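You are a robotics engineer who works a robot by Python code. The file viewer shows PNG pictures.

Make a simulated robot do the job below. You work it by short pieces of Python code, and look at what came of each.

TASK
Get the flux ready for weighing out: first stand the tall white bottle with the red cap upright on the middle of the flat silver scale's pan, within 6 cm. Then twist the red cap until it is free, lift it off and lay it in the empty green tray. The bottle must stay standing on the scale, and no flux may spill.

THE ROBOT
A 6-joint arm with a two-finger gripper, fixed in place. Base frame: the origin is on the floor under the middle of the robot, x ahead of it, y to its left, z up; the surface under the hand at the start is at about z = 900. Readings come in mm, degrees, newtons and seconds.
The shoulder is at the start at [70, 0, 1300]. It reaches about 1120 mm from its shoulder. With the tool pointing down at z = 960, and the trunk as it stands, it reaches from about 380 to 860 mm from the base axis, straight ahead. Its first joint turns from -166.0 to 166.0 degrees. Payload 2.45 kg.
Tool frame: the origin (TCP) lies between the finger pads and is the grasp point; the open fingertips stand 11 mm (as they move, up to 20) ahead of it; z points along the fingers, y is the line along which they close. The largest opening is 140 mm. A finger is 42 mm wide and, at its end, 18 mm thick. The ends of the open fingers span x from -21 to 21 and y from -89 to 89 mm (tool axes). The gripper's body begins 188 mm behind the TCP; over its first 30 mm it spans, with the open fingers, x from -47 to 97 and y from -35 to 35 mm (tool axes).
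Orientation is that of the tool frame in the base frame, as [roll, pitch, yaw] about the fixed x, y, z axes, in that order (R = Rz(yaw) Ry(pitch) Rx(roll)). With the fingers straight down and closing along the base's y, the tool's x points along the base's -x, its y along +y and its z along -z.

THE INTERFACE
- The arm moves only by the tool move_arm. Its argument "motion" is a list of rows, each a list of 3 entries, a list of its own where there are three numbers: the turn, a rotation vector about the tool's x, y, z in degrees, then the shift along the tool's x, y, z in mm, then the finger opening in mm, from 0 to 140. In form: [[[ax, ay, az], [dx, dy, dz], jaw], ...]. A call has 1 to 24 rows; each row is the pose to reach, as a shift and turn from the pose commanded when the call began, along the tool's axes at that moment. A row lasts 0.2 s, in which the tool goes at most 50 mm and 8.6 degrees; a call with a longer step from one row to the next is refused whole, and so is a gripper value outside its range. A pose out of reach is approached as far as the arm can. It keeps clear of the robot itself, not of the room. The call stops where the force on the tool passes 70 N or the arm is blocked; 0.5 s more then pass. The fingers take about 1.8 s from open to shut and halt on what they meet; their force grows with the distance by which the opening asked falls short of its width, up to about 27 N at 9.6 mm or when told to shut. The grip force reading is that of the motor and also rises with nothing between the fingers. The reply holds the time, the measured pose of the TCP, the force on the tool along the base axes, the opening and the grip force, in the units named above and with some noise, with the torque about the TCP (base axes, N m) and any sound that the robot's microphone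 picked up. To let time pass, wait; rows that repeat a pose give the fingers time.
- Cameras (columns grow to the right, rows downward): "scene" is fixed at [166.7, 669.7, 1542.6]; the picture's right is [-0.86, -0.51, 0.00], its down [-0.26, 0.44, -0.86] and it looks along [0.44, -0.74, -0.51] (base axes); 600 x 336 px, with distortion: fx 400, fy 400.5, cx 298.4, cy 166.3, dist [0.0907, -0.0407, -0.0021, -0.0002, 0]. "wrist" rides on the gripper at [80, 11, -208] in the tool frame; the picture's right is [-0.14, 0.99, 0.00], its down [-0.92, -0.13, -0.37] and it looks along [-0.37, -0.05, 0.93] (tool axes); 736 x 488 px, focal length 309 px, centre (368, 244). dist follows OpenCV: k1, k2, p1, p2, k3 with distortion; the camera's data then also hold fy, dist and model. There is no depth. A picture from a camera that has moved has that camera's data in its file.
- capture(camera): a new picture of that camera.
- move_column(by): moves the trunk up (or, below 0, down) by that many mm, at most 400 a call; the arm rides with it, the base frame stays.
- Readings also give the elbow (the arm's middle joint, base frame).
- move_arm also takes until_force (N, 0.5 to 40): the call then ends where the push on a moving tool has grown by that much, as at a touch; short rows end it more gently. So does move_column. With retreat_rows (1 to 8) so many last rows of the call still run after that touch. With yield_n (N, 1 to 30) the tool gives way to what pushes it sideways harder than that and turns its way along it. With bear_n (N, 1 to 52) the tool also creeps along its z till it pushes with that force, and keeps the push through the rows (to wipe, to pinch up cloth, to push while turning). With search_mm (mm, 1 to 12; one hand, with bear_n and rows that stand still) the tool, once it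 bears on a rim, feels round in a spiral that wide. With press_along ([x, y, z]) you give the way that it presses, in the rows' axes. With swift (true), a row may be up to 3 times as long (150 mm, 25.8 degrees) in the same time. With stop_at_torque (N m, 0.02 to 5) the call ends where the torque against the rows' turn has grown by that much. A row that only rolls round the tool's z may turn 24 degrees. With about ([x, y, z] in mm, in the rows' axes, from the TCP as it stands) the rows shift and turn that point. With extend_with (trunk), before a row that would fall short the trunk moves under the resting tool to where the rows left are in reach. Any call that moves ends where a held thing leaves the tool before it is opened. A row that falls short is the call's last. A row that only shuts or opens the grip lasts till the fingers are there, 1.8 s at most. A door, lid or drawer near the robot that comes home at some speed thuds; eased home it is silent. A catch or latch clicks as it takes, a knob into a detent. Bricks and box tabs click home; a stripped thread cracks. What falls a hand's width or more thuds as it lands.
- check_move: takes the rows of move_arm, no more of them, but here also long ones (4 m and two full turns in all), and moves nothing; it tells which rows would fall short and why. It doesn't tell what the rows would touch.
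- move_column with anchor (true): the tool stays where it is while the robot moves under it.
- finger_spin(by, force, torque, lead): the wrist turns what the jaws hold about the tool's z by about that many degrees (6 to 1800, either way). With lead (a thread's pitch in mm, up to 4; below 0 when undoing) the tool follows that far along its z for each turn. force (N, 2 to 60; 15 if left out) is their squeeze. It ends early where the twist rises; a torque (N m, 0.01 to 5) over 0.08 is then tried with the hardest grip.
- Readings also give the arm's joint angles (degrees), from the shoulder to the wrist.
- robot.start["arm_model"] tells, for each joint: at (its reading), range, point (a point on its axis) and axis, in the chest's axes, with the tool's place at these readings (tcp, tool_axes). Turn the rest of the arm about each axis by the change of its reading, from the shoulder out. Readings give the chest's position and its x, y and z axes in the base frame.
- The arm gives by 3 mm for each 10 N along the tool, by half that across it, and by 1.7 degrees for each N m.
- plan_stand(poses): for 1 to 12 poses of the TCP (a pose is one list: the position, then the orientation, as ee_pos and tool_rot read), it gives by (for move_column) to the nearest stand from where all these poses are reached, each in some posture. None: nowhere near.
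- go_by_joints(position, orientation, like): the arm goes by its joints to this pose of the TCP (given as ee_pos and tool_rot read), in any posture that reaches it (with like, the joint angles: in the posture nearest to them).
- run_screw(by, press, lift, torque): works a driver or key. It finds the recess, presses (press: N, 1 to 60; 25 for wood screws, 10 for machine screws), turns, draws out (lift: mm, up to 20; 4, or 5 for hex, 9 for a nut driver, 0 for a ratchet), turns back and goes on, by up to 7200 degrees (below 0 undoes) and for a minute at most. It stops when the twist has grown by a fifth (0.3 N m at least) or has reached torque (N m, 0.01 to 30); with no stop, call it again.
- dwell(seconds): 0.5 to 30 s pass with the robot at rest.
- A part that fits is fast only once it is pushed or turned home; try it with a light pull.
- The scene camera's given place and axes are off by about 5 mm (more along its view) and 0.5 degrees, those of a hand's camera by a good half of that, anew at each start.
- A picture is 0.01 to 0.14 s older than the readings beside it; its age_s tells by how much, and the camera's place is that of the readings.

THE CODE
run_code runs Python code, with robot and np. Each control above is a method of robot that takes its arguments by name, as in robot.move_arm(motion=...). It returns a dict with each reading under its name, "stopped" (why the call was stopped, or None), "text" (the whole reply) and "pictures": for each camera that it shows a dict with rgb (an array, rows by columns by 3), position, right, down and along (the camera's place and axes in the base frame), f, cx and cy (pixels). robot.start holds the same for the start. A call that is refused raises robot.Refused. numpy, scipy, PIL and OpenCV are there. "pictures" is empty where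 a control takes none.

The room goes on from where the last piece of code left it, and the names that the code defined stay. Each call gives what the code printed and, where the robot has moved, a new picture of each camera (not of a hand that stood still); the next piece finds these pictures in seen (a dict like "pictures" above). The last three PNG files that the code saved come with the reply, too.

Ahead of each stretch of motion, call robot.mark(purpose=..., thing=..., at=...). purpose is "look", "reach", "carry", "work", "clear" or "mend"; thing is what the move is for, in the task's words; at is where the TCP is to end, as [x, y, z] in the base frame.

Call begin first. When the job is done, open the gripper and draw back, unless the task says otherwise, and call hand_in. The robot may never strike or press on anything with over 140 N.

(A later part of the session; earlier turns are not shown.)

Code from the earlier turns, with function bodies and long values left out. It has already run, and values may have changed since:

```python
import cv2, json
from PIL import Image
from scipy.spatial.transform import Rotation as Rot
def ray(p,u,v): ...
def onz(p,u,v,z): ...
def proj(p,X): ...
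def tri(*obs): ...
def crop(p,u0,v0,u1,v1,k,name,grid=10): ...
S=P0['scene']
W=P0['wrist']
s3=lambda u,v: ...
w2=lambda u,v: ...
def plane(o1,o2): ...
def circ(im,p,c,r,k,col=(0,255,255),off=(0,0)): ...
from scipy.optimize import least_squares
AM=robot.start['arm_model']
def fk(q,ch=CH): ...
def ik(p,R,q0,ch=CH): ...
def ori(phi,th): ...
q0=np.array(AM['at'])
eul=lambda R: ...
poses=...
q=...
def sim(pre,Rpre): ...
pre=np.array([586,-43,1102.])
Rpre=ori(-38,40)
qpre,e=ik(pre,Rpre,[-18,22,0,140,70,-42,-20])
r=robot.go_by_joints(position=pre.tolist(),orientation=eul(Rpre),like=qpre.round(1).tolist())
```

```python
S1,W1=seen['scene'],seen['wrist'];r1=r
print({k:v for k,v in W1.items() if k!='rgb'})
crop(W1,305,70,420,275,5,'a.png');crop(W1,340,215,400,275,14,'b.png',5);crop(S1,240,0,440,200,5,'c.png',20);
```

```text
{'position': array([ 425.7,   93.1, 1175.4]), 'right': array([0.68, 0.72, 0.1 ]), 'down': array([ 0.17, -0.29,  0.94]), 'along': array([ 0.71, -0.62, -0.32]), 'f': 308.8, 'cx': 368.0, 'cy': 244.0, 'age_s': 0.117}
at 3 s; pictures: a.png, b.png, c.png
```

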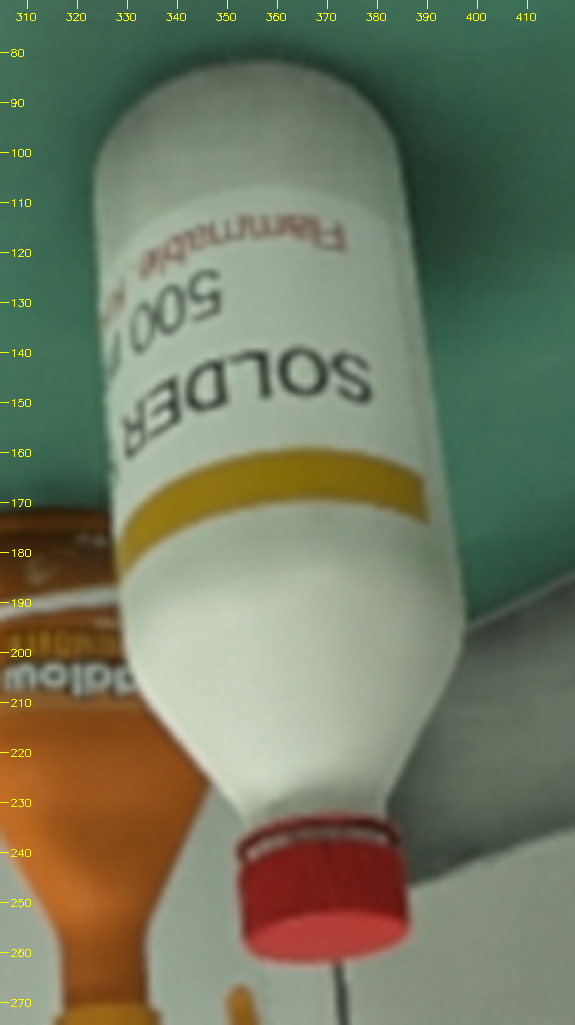

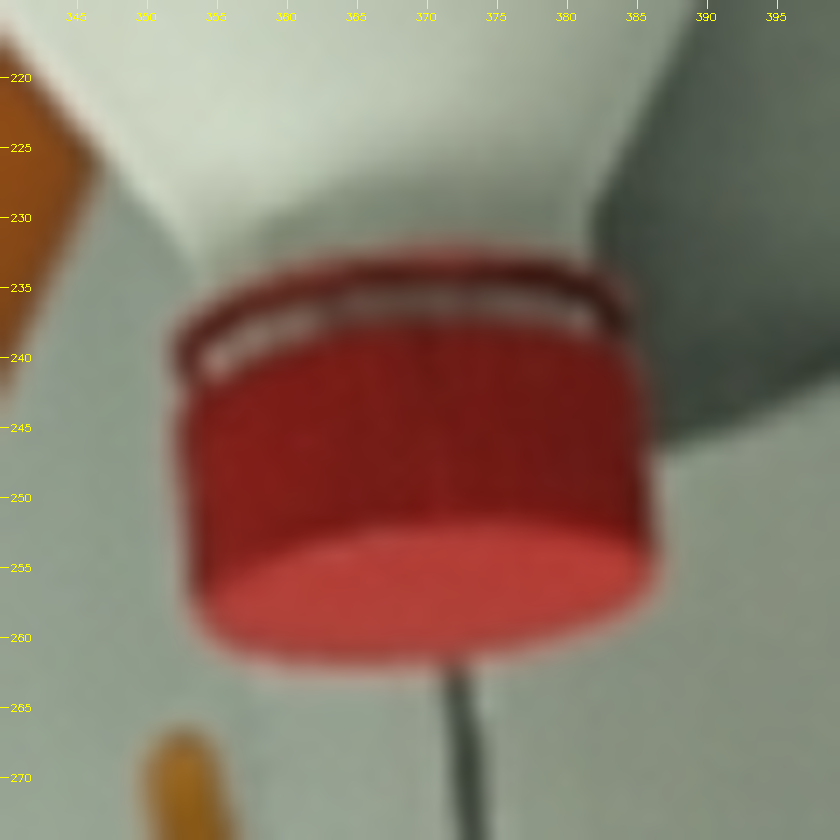

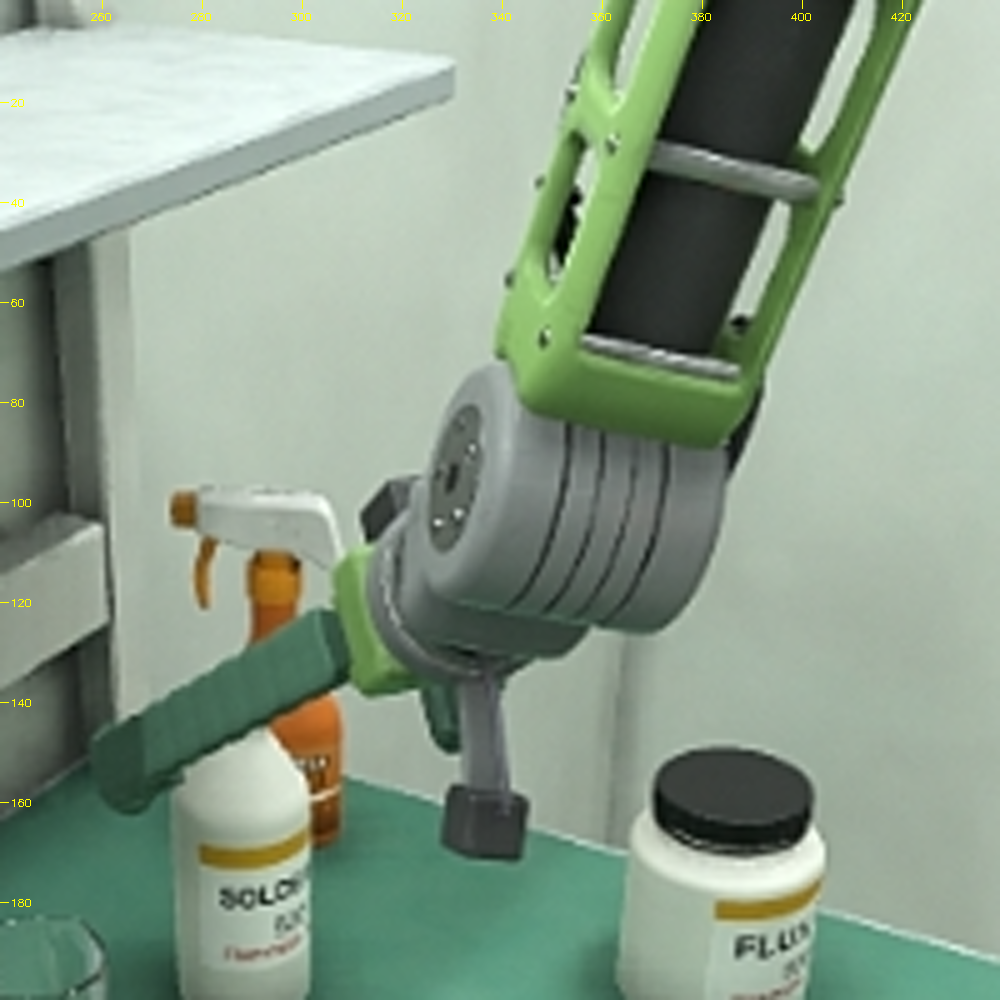

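```python
crop(W1,285,0,375,45,10,'a.png');crop(W1,280,255,400,325,8,'b.png');crop(W,25,320,135,405,8,'c.png');
print(tri((W,161.8,298.6),(W1,369.8,257)),tri((W,161.8,298.6),(S,287.2,135.8)),tri((W1,369.8,257),(S,287.2,135.8)))
```

```text
(array([ 648.5, -101.1, 1089.1]), [0.2, 0.2]) (array([ 646.3,  -90.9, 1098.7]), [3.2, 3.2]) (array([ 666.8, -117.3, 1082. ]), [0.0, 0.0])
at 3 s; pictures: a.png, b.png, c.png
```

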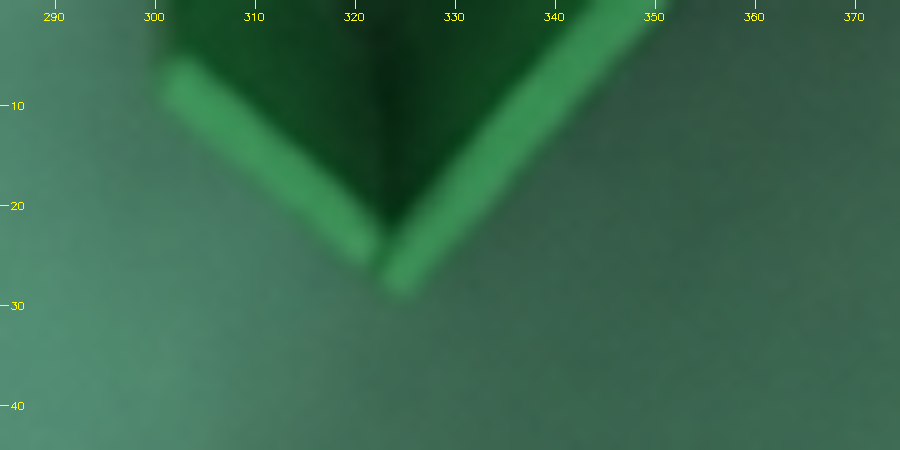

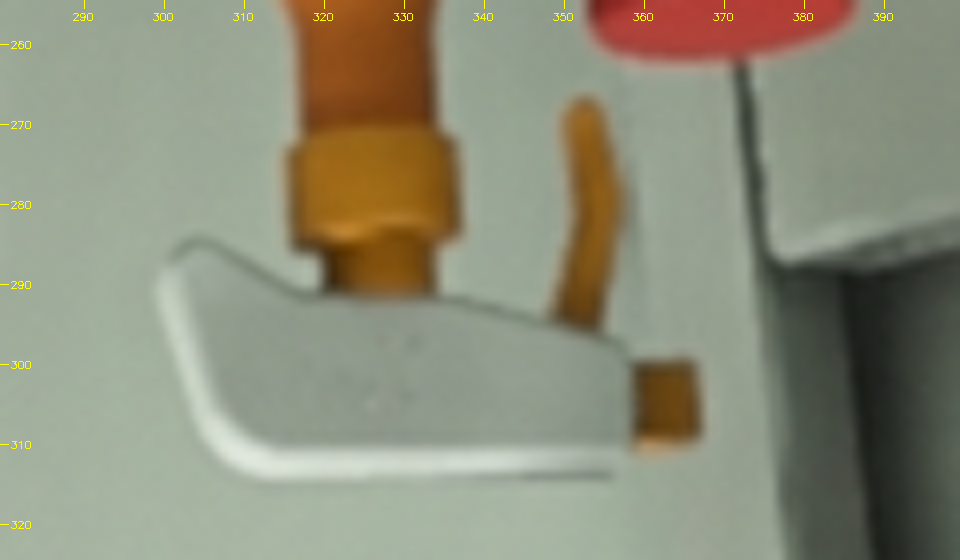

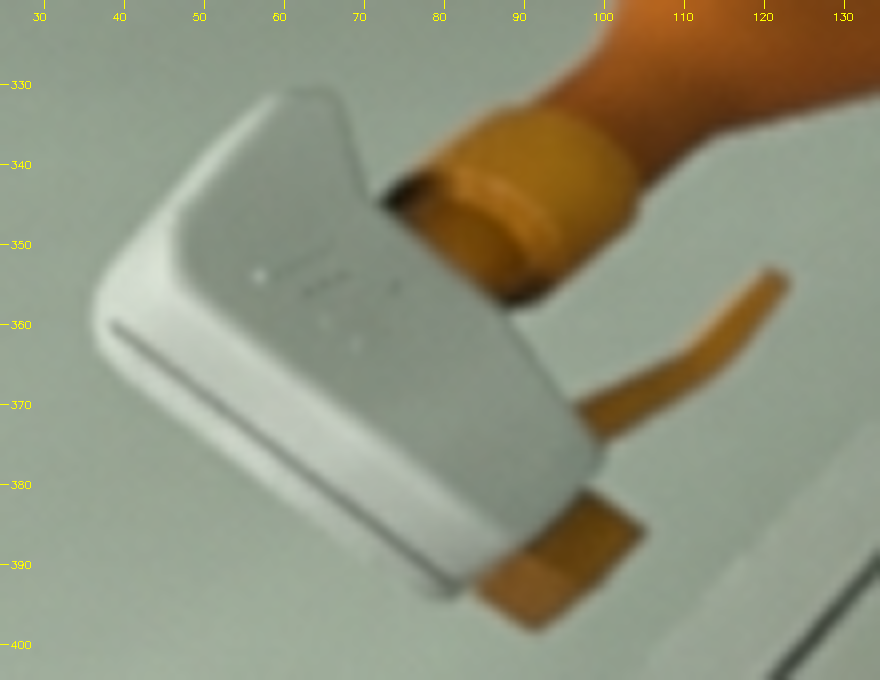

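```python
crop(W,200,65,380,200,7,'a.png');crop(S,190,175,375,312,7,'b.png');crop(W1,225,180,530,310,5,'c.png');
```

```text
at 3 s; pictures: a.png, b.png, c.png
```

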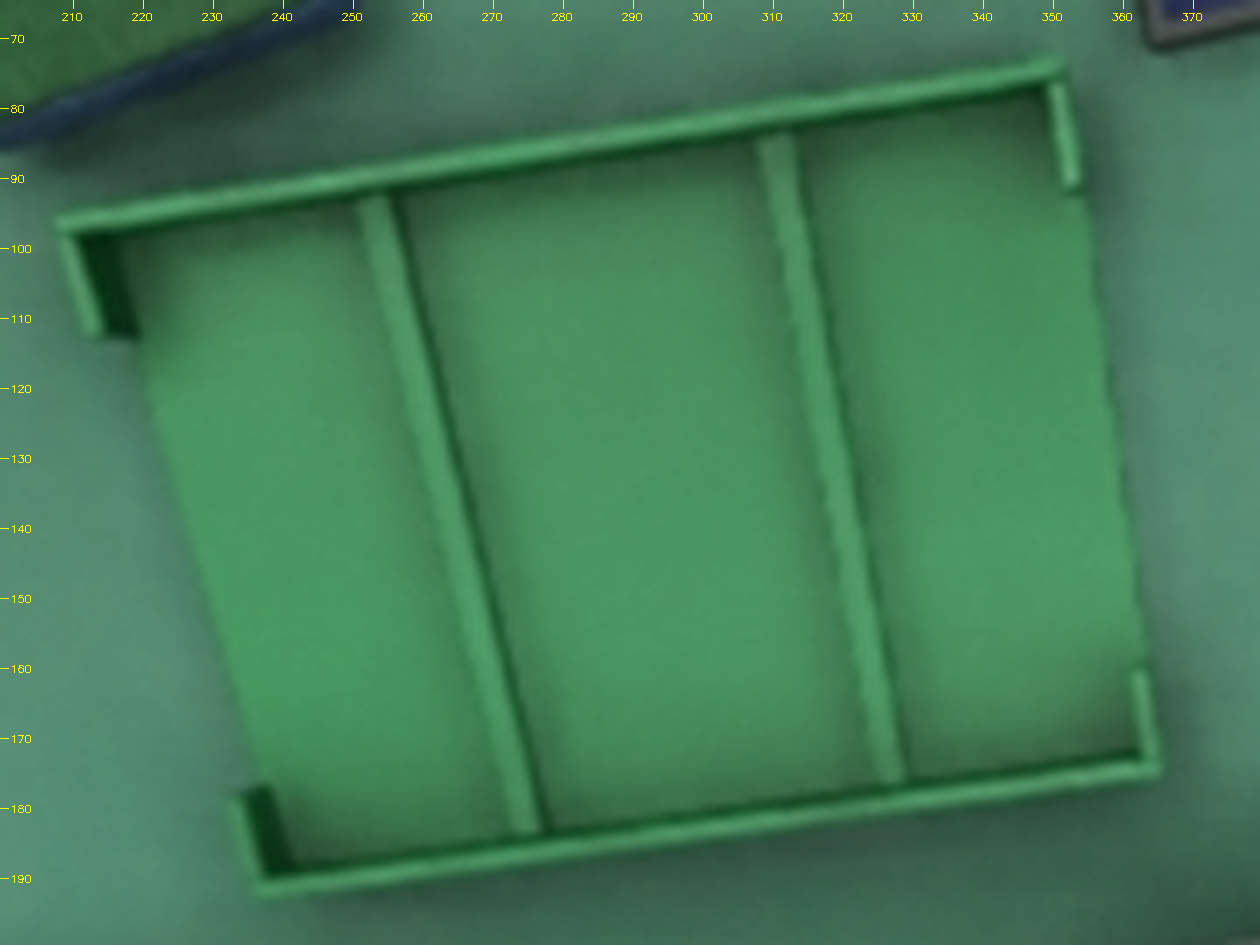

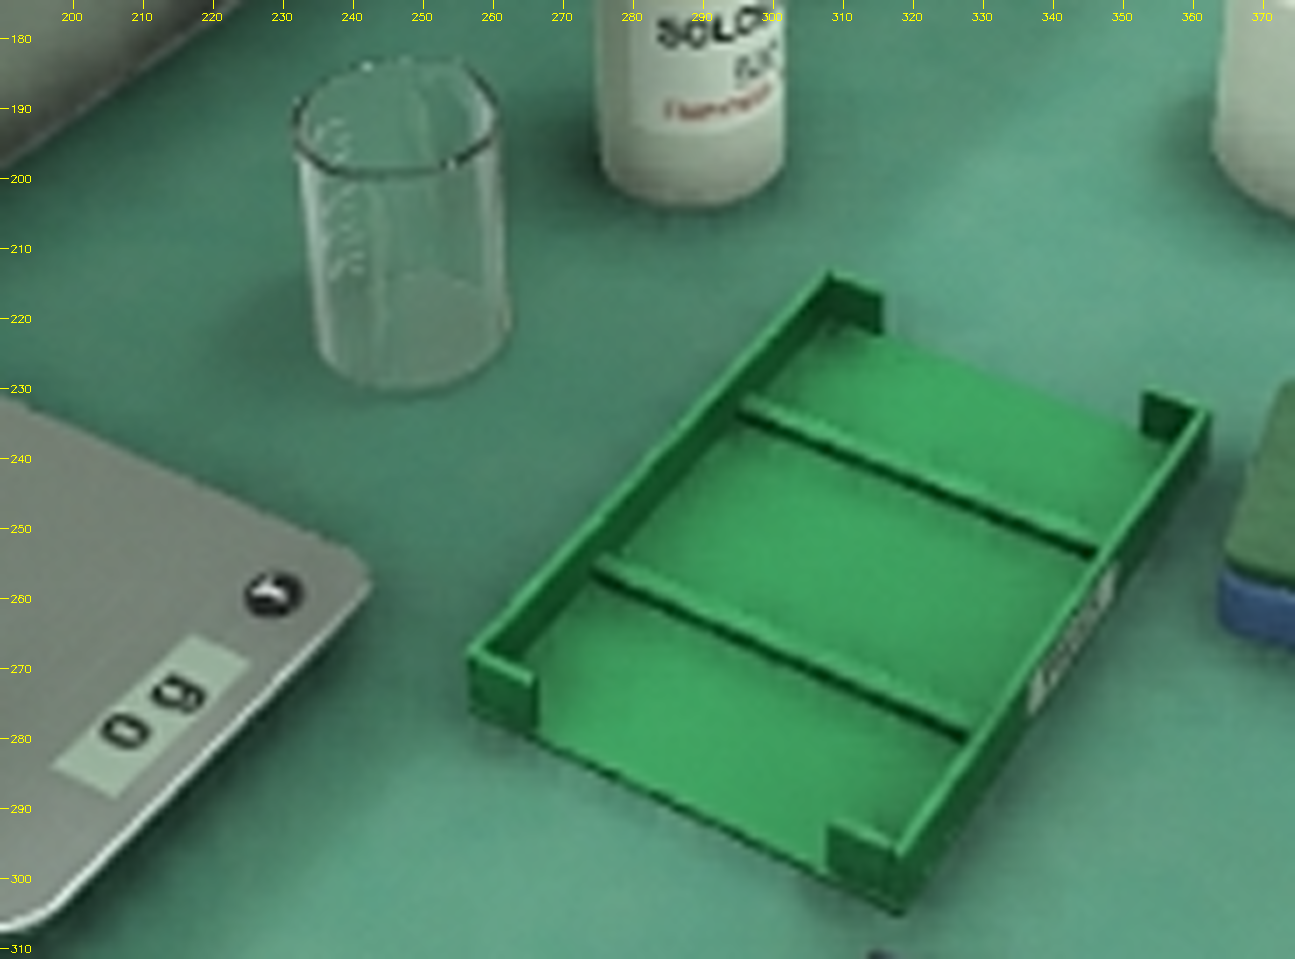

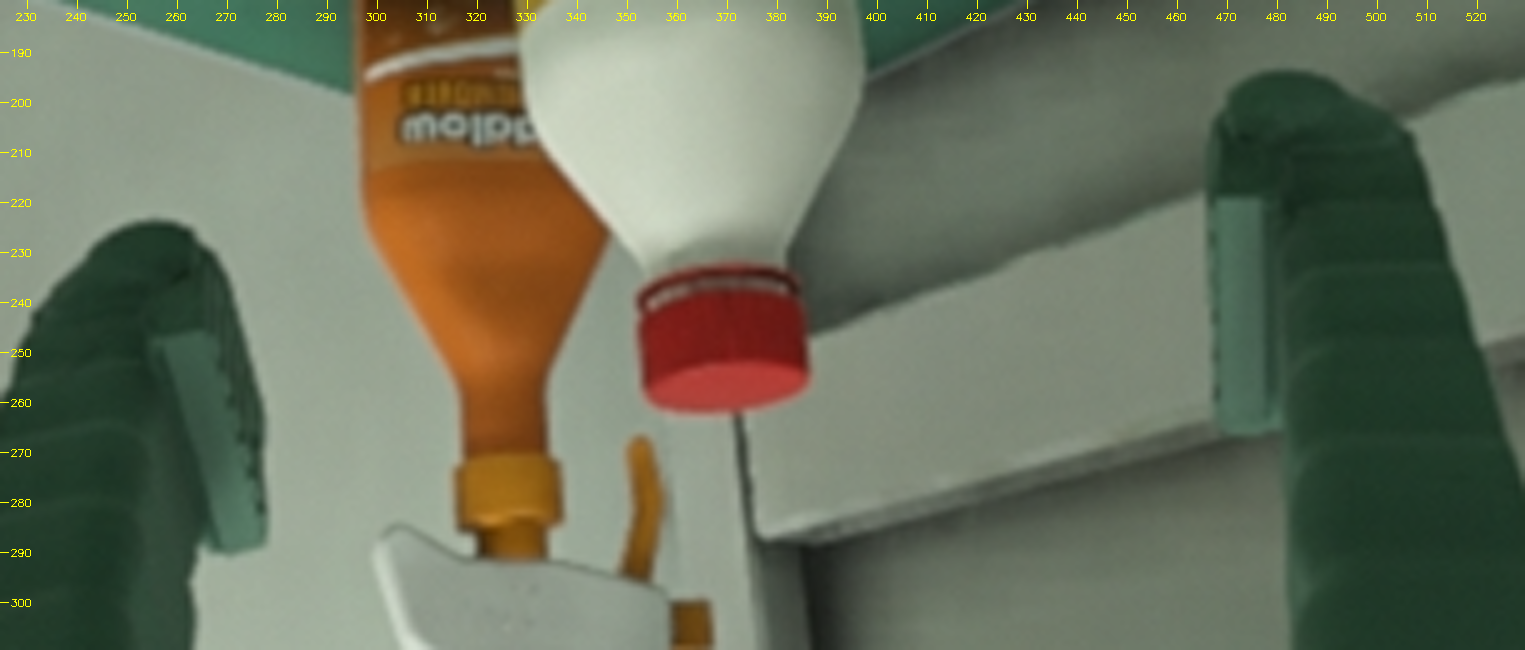

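```python
def corr(p,x):
    B=np.stack([p['right'],p['down'],p['along']],1);B2=B@Rot.from_rotvec(np.radians(x[3:6])).as_matrix()
    q=dict(p);q['position']=p['position']+B@x[:3];q['right'],q['down'],q['along']=B2.T;return q
Rm=lambda r:Rot.from_euler('xyz',r['tool_rot'],degrees=True).as_matrix()
def intool(p,r):
    R=Rm(r);t=np.array(r['ee_pos']);q=dict(p);q['position']=R.T@(p['position']-t)
    for k in('right','down','along'):q[k]=R.T@p[k]
    return q
WT=intool(W1,r1);print(WT['position'],intool(W,robot.start)['position'])
cams={'W':W,'W1':W1,'S':S}
obs={'cap':{'W':(161.8,298.6),'W1':(369.8,257),'S':(287.2,135.8)},
't1':{'W':(236,192.5),'W1':(324.6,29.8),'S':(308,213.2)},
't2':{'W':(207.4,95.6),'S':(363,233)},'t3':{'W':(351.7,73),'S':(318.3,297)},'t4':{'W':(365.6,175),'S':(256.2,267.6)},
't5':{'W':(233.8,178),'W1':(301.6,6.6),'S':(316,216.5)},
'trig':{'W':(122,353.5),'W1':(352.5,266.5),'S':(280.6,121)},
'noz':{'W':(94.5,389.5),'W1':(362.8,305),'S':(276.3,101.3)},
'beaker':{'W':(293.3,271.3),'S':(246.3,191.3)},
'btn':{'W':(374.3,214.2),'S':(228.6,259.3)},'disp':{'W':(405.8,209.8),'S':(211.3,276.8)}}
pad=[((1,-1),(267.7,246)),((-1,-1),(278.3,289)),((1,1),(467.5,219)),((-1,1),(467.7,266))]
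def bundle():
    names=list(obs)
    X0=np.concatenate([tri(*[(cams[c],*uv) for c,uv in obs[n].items()])[0] for n in names])
    def f(x):
        res=[x[:3]/3,x[3:6]/.3,x[6:9]/np.array([5,5,8]),x[9:12]/.5]
        C={c:corr(p,x[6:12] if c[0]=='S' else x[:6]) for c,p in cams.items()}
        X=x[15:].reshape(-1,3)
        for n,Xi in zip(names,X):
            for c,uv in obs[n].items():res.append((proj(C[c],Xi)[0]-uv)/.6)
        zt=np.array([X[names.index(n)][2] for n in('t1','t2','t3','t4','t5')]);res.append((zt-zt.mean())/.3)
        wt=corr(WT,x[:6])
        for (a,b),uv in pad:res.append((proj(wt,[a*x[12],b*x[13],x[14]])[0]-uv)/1.2)
        res.append([(x[13]-70)/2])
        return np.concatenate(res)
    o=least_squares(f,np.r_[np.zeros(12),17,70,-20,X0]);x=o.x
    print('cost',2*o.cost,len(o.fun)-len(x),'w',x[:6],'s',x[6:12],'pad',x[12:15])
    sd=np.sqrt(np.diag(np.linalg.inv(o.jac.T@o.jac)))
    for n,Xi,s_ in zip(names,x[15:].reshape(-1,3),sd[15:].reshape(-1,3)):print(n,Xi.round(1),s_.round(1))
    return x[:6],x[6:12],dict(zip(names,x[15:].reshape(-1,3)))
xw,xs,PT=bundle()
cw=lambda p:corr(p,xw);cs=lambda p:corr(p,xs)
o,n=plane((cw(W),350,486.5),(cw(W),734,454))
for px in [(0,141.8),(100,105),(200,69),(330.5,19)]:
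    a,d=ray(cs(S),*px); print('shelf lower edge',(a+d*((o-a)@n)/(d@n)).round())
a,d=ray(cs(S),330.5,19);print(a+d*(-350-a[1])/d[1])
c=PT['cap'];k=5
ims=[]
for p,b in((cw(W1),(305,70,420,275)),(cw(W),(130,160,260,365)),(cs(S),(250,60,330,265))):
    I=cv2.resize(p['rgb'][b[1]:b[3],b[0]:b[2]],None,fx=k,fy=k,interpolation=cv2.INTER_CUBIC)
    for z,rr in[(c[2],16.5),(c[2]-15,16.5),(c[2]-19,16),(1025,36),(903,36)]:circ(I,p,(c[0],c[1],z),rr,k,off=b[:2])
    ims.append(I)
Image.fromarray(np.hstack(ims)).save('a.png')
```

```text
[  79.15    8.96 -210.15] [  80.57   10.8  -209.06]
cost 21.830618258427634 32 w [ 1.49 -0.93 -1.65 -0.2  -0.   -0.24] s [ 3.29  0.43 -1.42 -0.16  0.07 -0.31] pad [ 15.97  63.77 -28.42]
cap [ 651.1 -101.5 1089. ] [1.5 1.7 1.5]
t1 [552.7 -38.5 924.9] [1.7 2.1 3.1]
t2 [403.9 -38.8 924.9] [1.3 2.4 3.1]
t3 [403.5 181.6 924.9] [1.7 1.4 3.1]
t4 [552.9 181.5 924.9] [1.9 1.4 3.1]
t5 [528.6 -36.1 924.9] [1.4 2.  3.1]
trig [ 756.7 -231.4 1053.9] [2.5 3.  2.1]
noz [ 768.5 -229.8 1113.6] [2.2 2.6 1.9]
beaker [675.9  48.8 998.5] [2.6 2.1 3.8]
btn [622.7 187.4 919.5] [2.4 1.6 3.9]
disp [622.9 242.9 916.8] [2.4 1.6 3.9]
shelf lower edge [ 669.  482. 1323.]
shelf lower edge [ 660.  360. 1328.]
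shelf lower edge [ 664.  160. 1326.]
shelf lower edge [ 662. -338. 1328.]
[ 668.05 -350.   1325.63]
at 3 s; pictures: a.png
```

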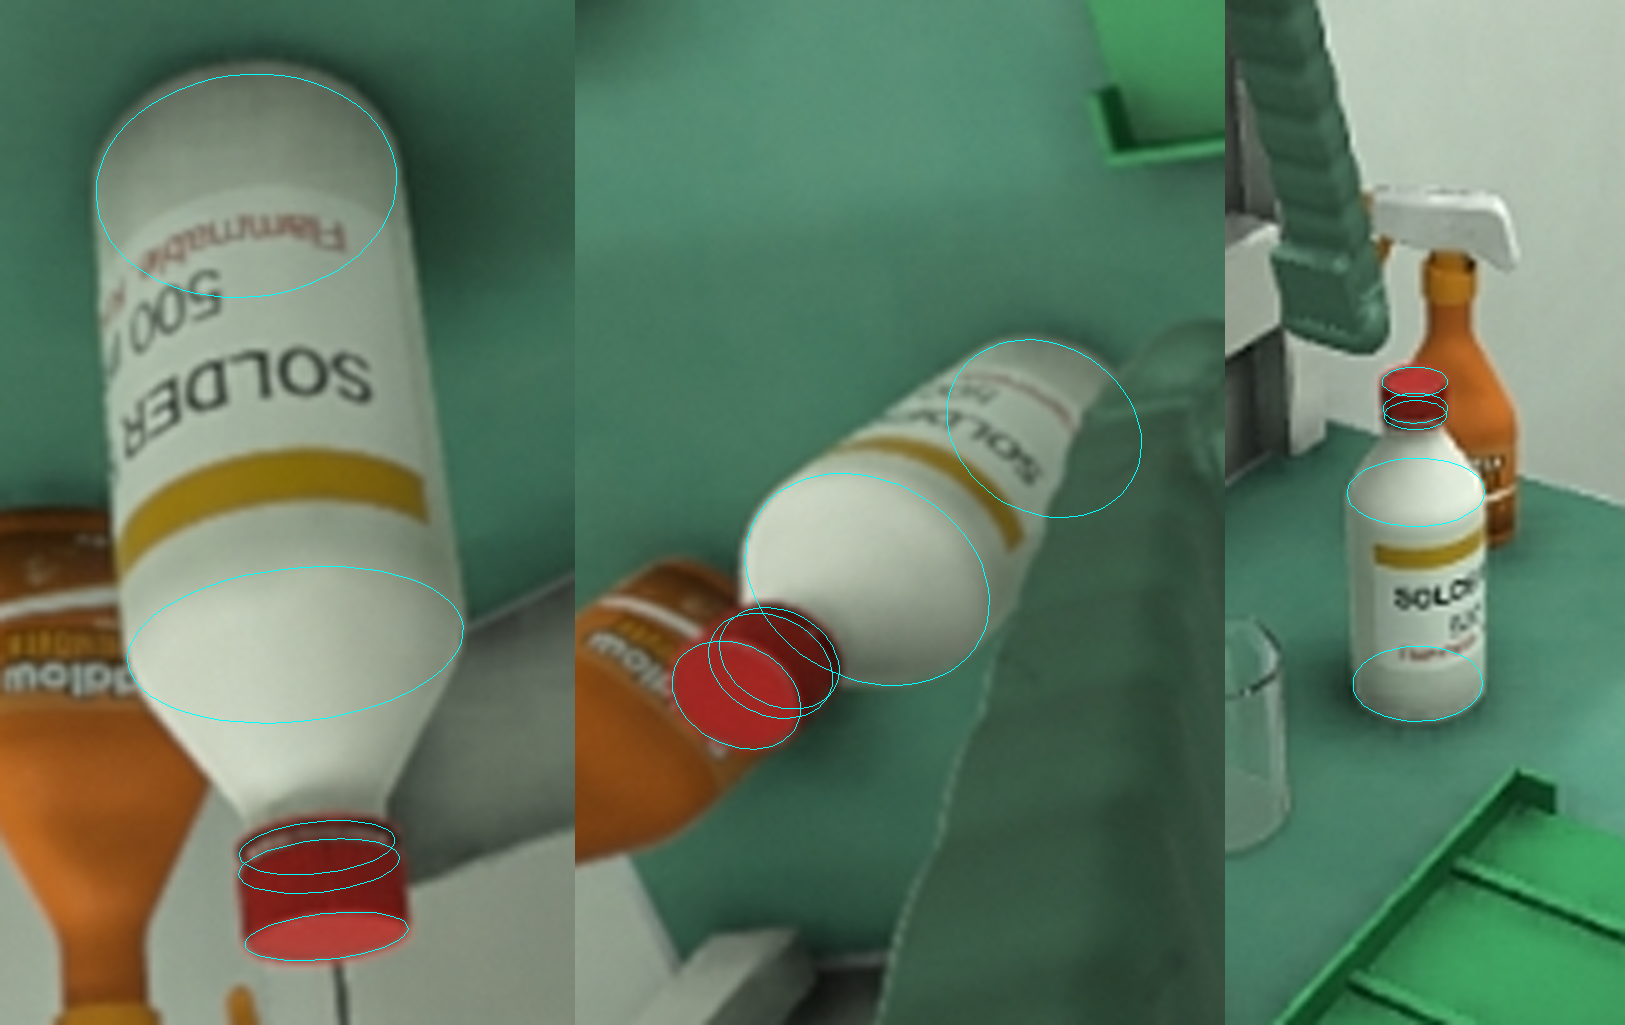

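```python
from scipy.interpolate import PchipInterpolator
cmd=[pre.copy(),Rpre.copy()]
def rows_for(poses):
    p0,R0=cmd
    return [[Rot.from_matrix(R0.T@R).as_rotvec(degrees=True).round(3).tolist(),(R0.T@(np.array(p,float)-p0)).round(2).tolist(),float(round(j,1))] for p,R,j in poses]
def show(r):
    print({k:r.get(k) for k in('stopped','time','ee_pos','tool_rot','ft_force','ft_torque','opening','grip_force','joint angles','chest position')})
    for l in r['text'].split('\n'):
        if l.split(':')[0] not in('time','ee_pos','tool_rot','ft_force','ft_torque','opening','grip_force','joint angles','elbow','trunk travel left (down, up)','chest position','chest axes'):print('  >',l)
def run(poses,**kw):
    r=robot.move_arm(motion=rows_for(poses),**kw)
    if r['stopped']: cmd[:]=[np.array(r['ee_pos']),Rm(r)]
    else: cmd[:]=[np.array(poses[-1][0],float),poses[-1][1]]
    show(r);return r
def path(keys,n,ts=None):
    K=np.array(keys,float)
    if ts is None:
        d=np.maximum(np.linalg.norm(np.diff(K[:,:3],axis=0),axis=1),4*np.linalg.norm(np.diff(K[:,3:5],axis=0),axis=1));ts=np.r_[0,np.cumsum(d)]/d.sum()
    f=PchipInterpolator(ts,K);u=np.linspace(0,1,n+1)[1:];s=.5-.5*np.cos(np.pi*u)
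    return [(k[:3],ori(k[3],k[4]),k[5]) for k in f(s)]
print(robot.capture(camera='scene')['text'])
app=path([[586,-43,1102,-38,40,140],[622,-79,1030,-36.5,34,110],[651,-101,993,-36,32,104]],9)
print(robot.check_move(motion=rows_for(app))['text'])
```

```text
taken
every row is in reach
at 3 s; pictures: scene, wrist
```

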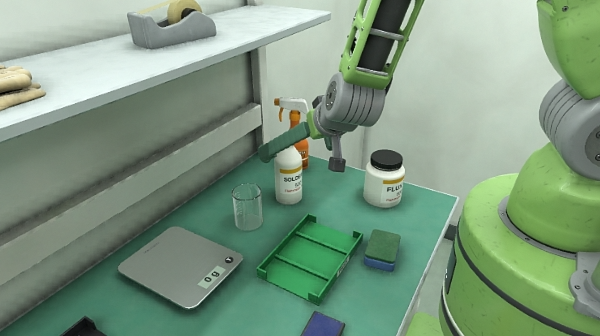

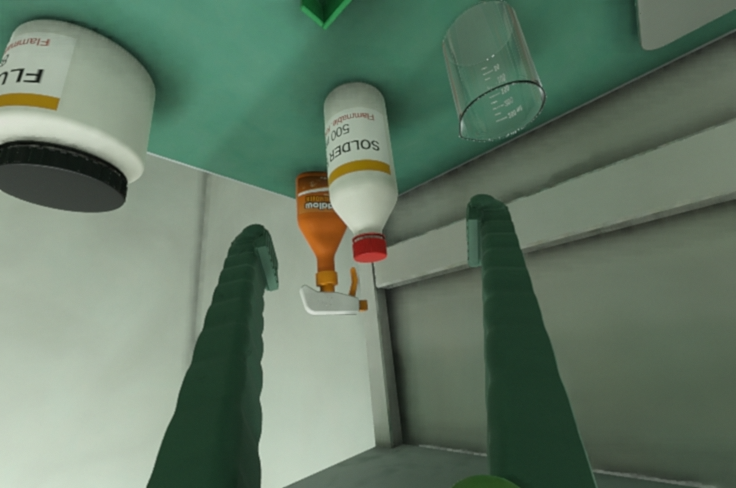

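```python
app=path([[586,-43,1102,-38,40,140],[622,-79,1030,-36.5,34,112],[653,-102.5,992,-36,32,104]],9)
robot.mark(purpose='reach',thing='tall white bottle with the red cap',at=[653,-102.5,992])
r=run(app)
```

```text
{'stopped': None, 'time': 5.6, 'ee_pos': [652.5, -101.8, 991.2], 'tool_rot': [179.7, 58.0, 143.6], 'ft_force': [-0.6, 0.4, 0.2], 'ft_torque': [-0.03, -0.02, -0.02], 'opening': 106.0, 'grip_force': 0.0, 'joint angles': [-9.0, 48.3, 0.0, 133.2, 44.5, -59.0, 1.5], 'chest position': [40.6, -0.8, 1299.7]}
  > joints allow a turn about the tool's z of: [170.0, -170.0]
at 6 s; pictures: scene, wrist
```

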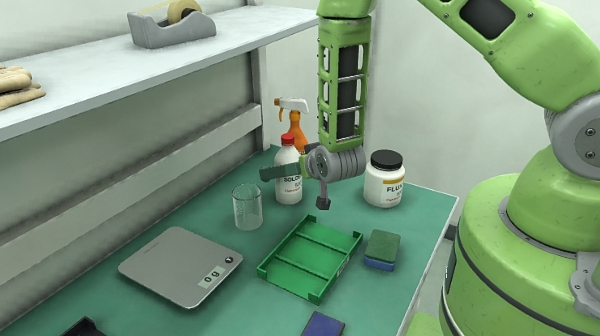

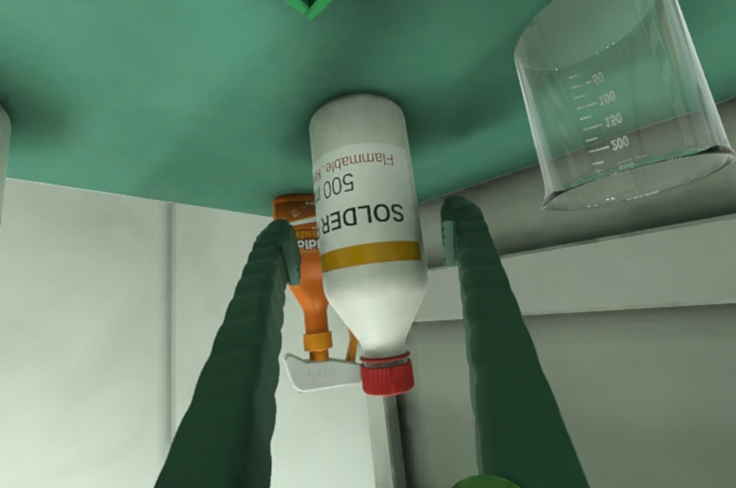

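```python
W2=seen['wrist'];r2=r
crop(W2,345,335,430,405,12,'a.png',5)
print(proj(cw(W2),PT['cap']))
r=run([(cmd[0],cmd[1],55)])
```

```text
[[384.04 382.39]]
{'stopped': None, 'time': 7.0, 'ee_pos': [652.6, -101.5, 991.6], 'tool_rot': [179.7, 58.0, 143.6], 'ft_force': [0.1, 0.3, 1.0], 'ft_torque': [-0.02, -0.01, -0.02], 'opening': 74.0, 'grip_force': 26.7, 'joint angles': [-9.0, 48.3, 0.0, 133.2, 44.5, -59.0, 1.4], 'chest position': [40.5, -0.7, 1299.7]}
  > mean force: [0.26, 0.47, 0.44]
  > joints allow a turn about the tool's z of: [170.0, -170.0]
at 7 s; pictures: scene, wrist, a.png
```

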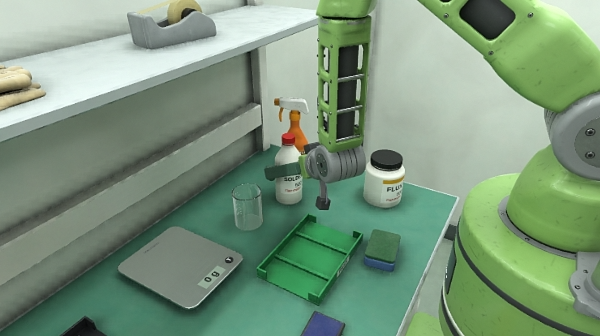

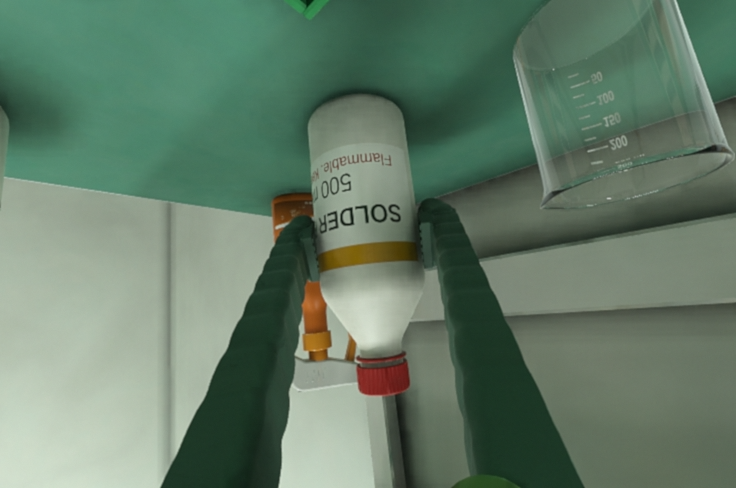

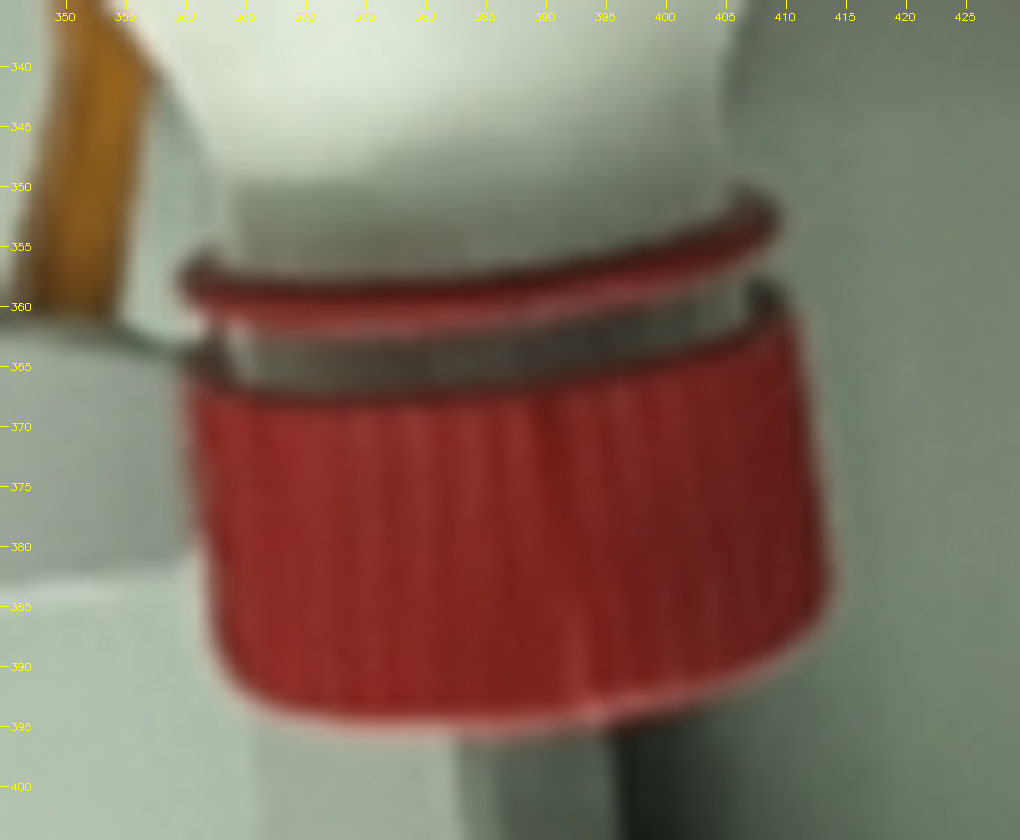

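```python
W3=seen['wrist'];r3=r
cW=np.array([onz(cw(W),*w2(*q)[1:],917) for q in [(714,404),(908,380),(918,600),(745,621)]]);cS=np.array([onz(cs(S),*s3(*q)[1:],917) for q in [(738,772),(572,932),(346,802),(522,674)]])
print(cW.round(),cW.mean(0),cS.mean(0))
car=path([[653,-102.5,992,-36,32,55],[643,-92,1040,-36,32,55],[588,-10,1066,-40,32,55],[578,55,1068,-42,32,55],[610,150,1062,-43,32,55],[711,241,1030,-45,32,55]],22)
ck=robot.check_move(motion=rows_for(car))['text'];print(ck)
if 'every row is in reach' in ck:
    robot.mark(purpose='carry',thing='tall white bottle with the red cap',at=[711,241,1009])
    r=run(car)
```

```text
[[597. 160. 917.]
 [598. 327. 917.]
 [818. 330. 917.]
 [820. 159. 917.]] [708.44 243.86 917.  ] [707.   242.61 917.  ]
every row is in reach
{'stopped': None, 'time': 11.9, 'ee_pos': [712.6, 241.7, 1029.1], 'tool_rot': [180.0, 58.3, 135.0], 'ft_force': [-0.3, 0.9, -3.7], 'ft_torque': [-0.01, 0.01, 0.03], 'opening': 74.0, 'grip_force': 26.8, 'joint angles': [-44.0, 57.3, 0.0, 88.0, 108.6, -63.8, -39.3], 'chest position': [40.6, -0.9, 1299.7]}
  > joints allow a turn about the tool's z of: [210.0, -130.0]
at 12 s; pictures: scene, wrist
```

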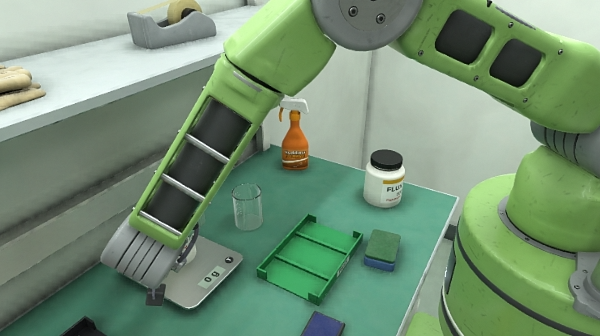

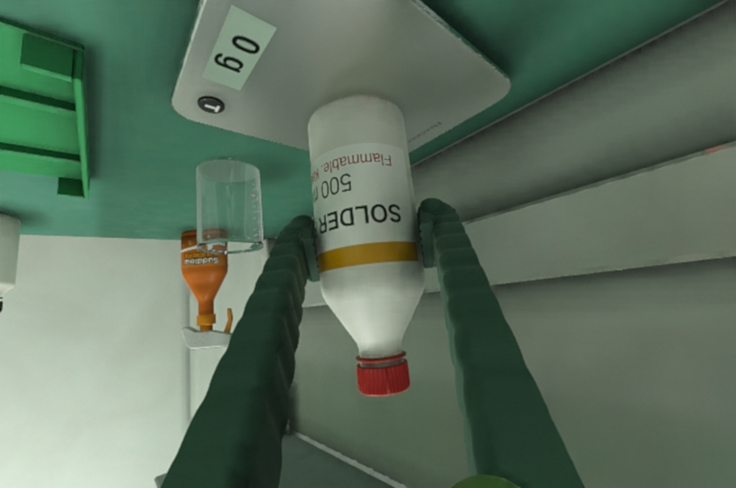

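```python
W4=seen['wrist'];r4=r
print('btn',tri((cw(W),374.3,214.2),(cw(W4),210.5,104.5),(cs(S),228.6,259.3)),'disp',tri((cw(W),405.8,209.8),(cw(W4),238,53),(cs(S),211.3,276.8)))
dn=[(np.array([711,241,z]),cmd[1],55) for z in (1026,1021,1017,1014,1012,1010.5,1009,1007.5,1006,1004.5,1003)]
r=run(dn,until_force=3.0)
```

```text
btn (array([622.7, 187.4, 919.8]), [0.1, 0.2, 0.2]) disp (array([623.2, 242.8, 917.5]), [0.5, 1.1, 0.6])
{'stopped': "stopped in row 8: the force on the tool changed by as much as was asked; the commanded pose now lies on the row's line, as far along as the tool got", 'time': 14.1, 'ee_pos': [710.0, 241.2, 1009.8], 'tool_rot': [-179.9, 58.2, 135.0], 'ft_force': [0.1, -0.7, -2.9], 'ft_torque': [-0.05, -0.02, -0.02], 'opening': 74.0, 'grip_force': 26.9, 'joint angles': [-44.0, 59.3, 0.0, 87.3, 108.0, -63.3, -37.9], 'chest position': [40.7, -0.7, 1299.7]}
  > joints allow a turn about the tool's z of: [210.0, -130.0]
  > stopped in row 8: the force on the tool changed by as much as was asked; the commanded pose now lies on the row's line, as far along as the tool got
at 14 s; pictures: scene, wrist
```

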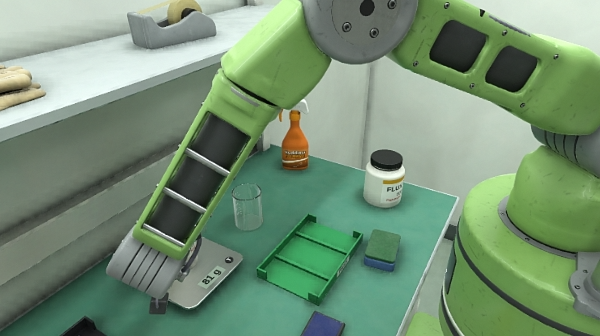

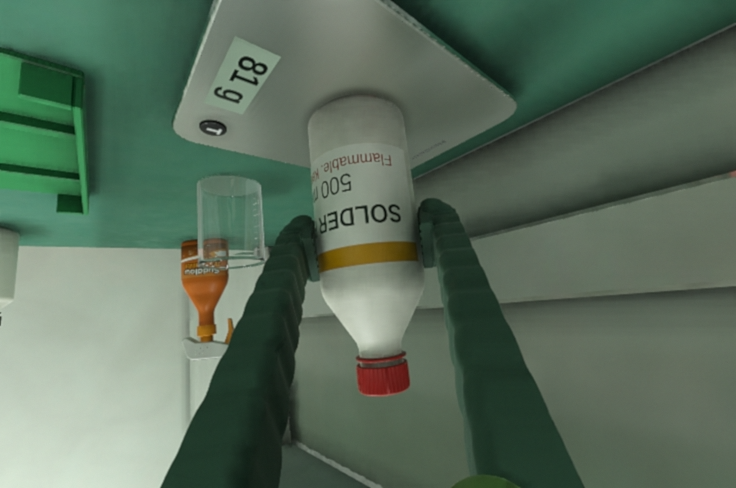

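```python
W5=seen['wrist'];r5=r
cmd[:]=[np.array([711,241,1010.2]),ori(-45,32)]
AX=np.array([709.6,242.3]);BACK=4.0;ZG=1114.
def cp(phi,z=None,th=25,back=None):
    b=BACK if back is None else back
    return np.r_[AX-b*np.array([np.cos(np.radians(phi)),np.sin(np.radians(phi))]),ZG if z is None else z]
robot.mark(purpose='clear',thing='tall white bottle with the red cap',at=[711,241,1009.5])
r=run([(np.array([711,241,1009.5]),cmd[1],55),(np.array([711,241,1009.5]),cmd[1],96)])
W6=robot.capture(camera='wrist')['pictures']['wrist'];r6=r
Image.fromarray(W6['rgb']).save('a.png')
if r['opening']>90:
    e=cp(-68)
    up=path([[711,241,1009.5,-45,32,96],[709.5,243.5,1070,-57,28,96],[*e,-68,25,58]],9)
    print(robot.check_move(motion=rows_for(up))['text'])
    robot.mark(purpose='reach',thing='red cap',at=e.round(1).tolist())
    r=run(up)
```

```text
{'stopped': None, 'time': 15.1, 'ee_pos': [711.4, 240.8, 1008.8], 'tool_rot': [180.0, 58.2, 135.0], 'ft_force': [-0.7, -0.9, -1.1], 'ft_torque': [0.03, -0.01, 0.01], 'opening': 96.2, 'grip_force': 0.0, 'joint angles': [-44.0, 59.5, 0.0, 87.2, 107.9, -63.3, -37.8], 'chest position': [40.5, -0.8, 1299.7]}
  > joints allow a turn about the tool's z of: [210.0, -130.0]
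every row is in reach
{'stopped': None, 'time': 17.2, 'ee_pos': [707.5, 246.8, 1113.2], 'tool_rot': [-179.7, 64.6, 112.4], 'ft_force': [-0.1, -0.2, -0.5], 'ft_torque': [0.01, 0.02, -0.01], 'opening': 58.2, 'grip_force': 0.1, 'joint angles': [-44.2, 66.2, 0.0, 57.6, 123.1, -92.5, -50.5], 'chest position': [40.6, -0.7, 1299.7]}
  > joints allow a turn about the tool's z of: [220.0, -120.0]
at 17 s; pictures: scene, wrist, a.png
```

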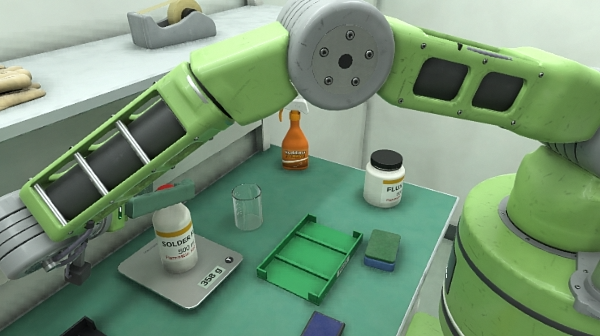

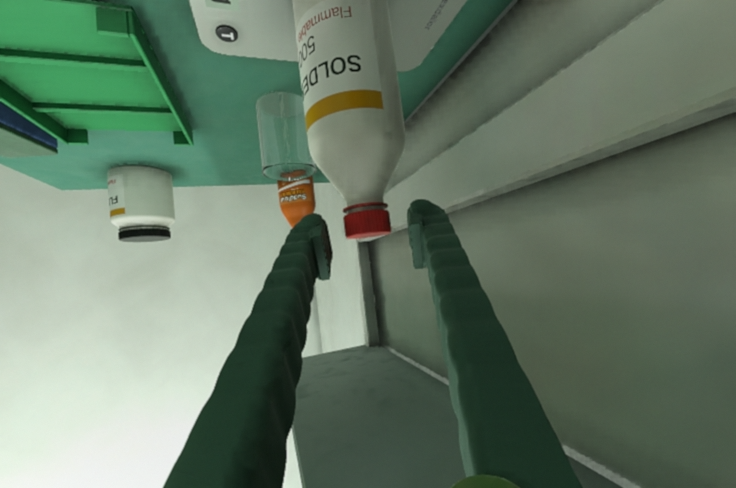

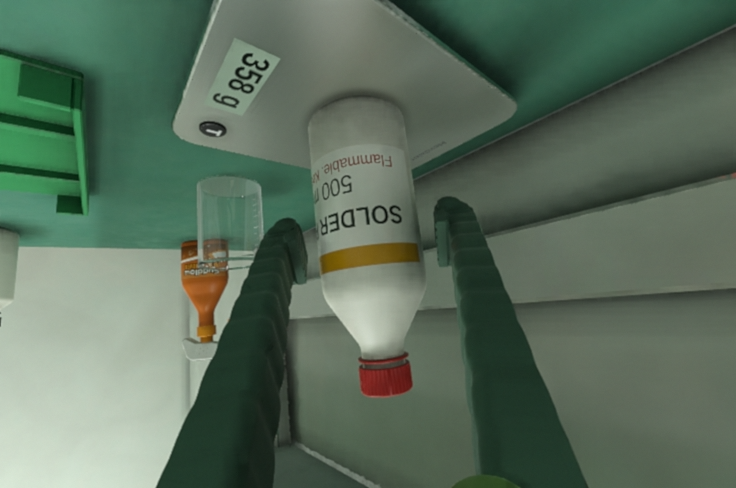

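```python
W7,S7=seen['wrist'],seen['scene'];r7=r
def ov(p,b,k,c,rings):
    I=cv2.resize(p['rgb'][b[1]:b[3],b[0]:b[2]],None,fx=k,fy=k,interpolation=cv2.INTER_CUBIC)
    for z,rr in rings:circ(I,p,(c[0],c[1],z),rr,k,off=b[:2])
    return I
rg=lambda zt:[(zt,16.5),(zt-15.5,16.5),(zt-20,16.3),(zt-64,36.5),(zt-188,36)]
Image.fromarray(ov(cw(W7),(295,150,445,290),7,AX,rg(1107))).save('a.png')
Image.fromarray(np.hstack([ov(cw(W6),(295,80,445,410),3,AX,rg(1107)),ov(cw(W2),(295,80,445,410),3,PT['cap'],rg(1089))])).save('b.png')
Image.fromarray(ov(cs(S7),(110,165,250,315),7,AX,rg(1107))).save('c.png')
```

```text
at 17 s; pictures: a.png, b.png, c.png
```

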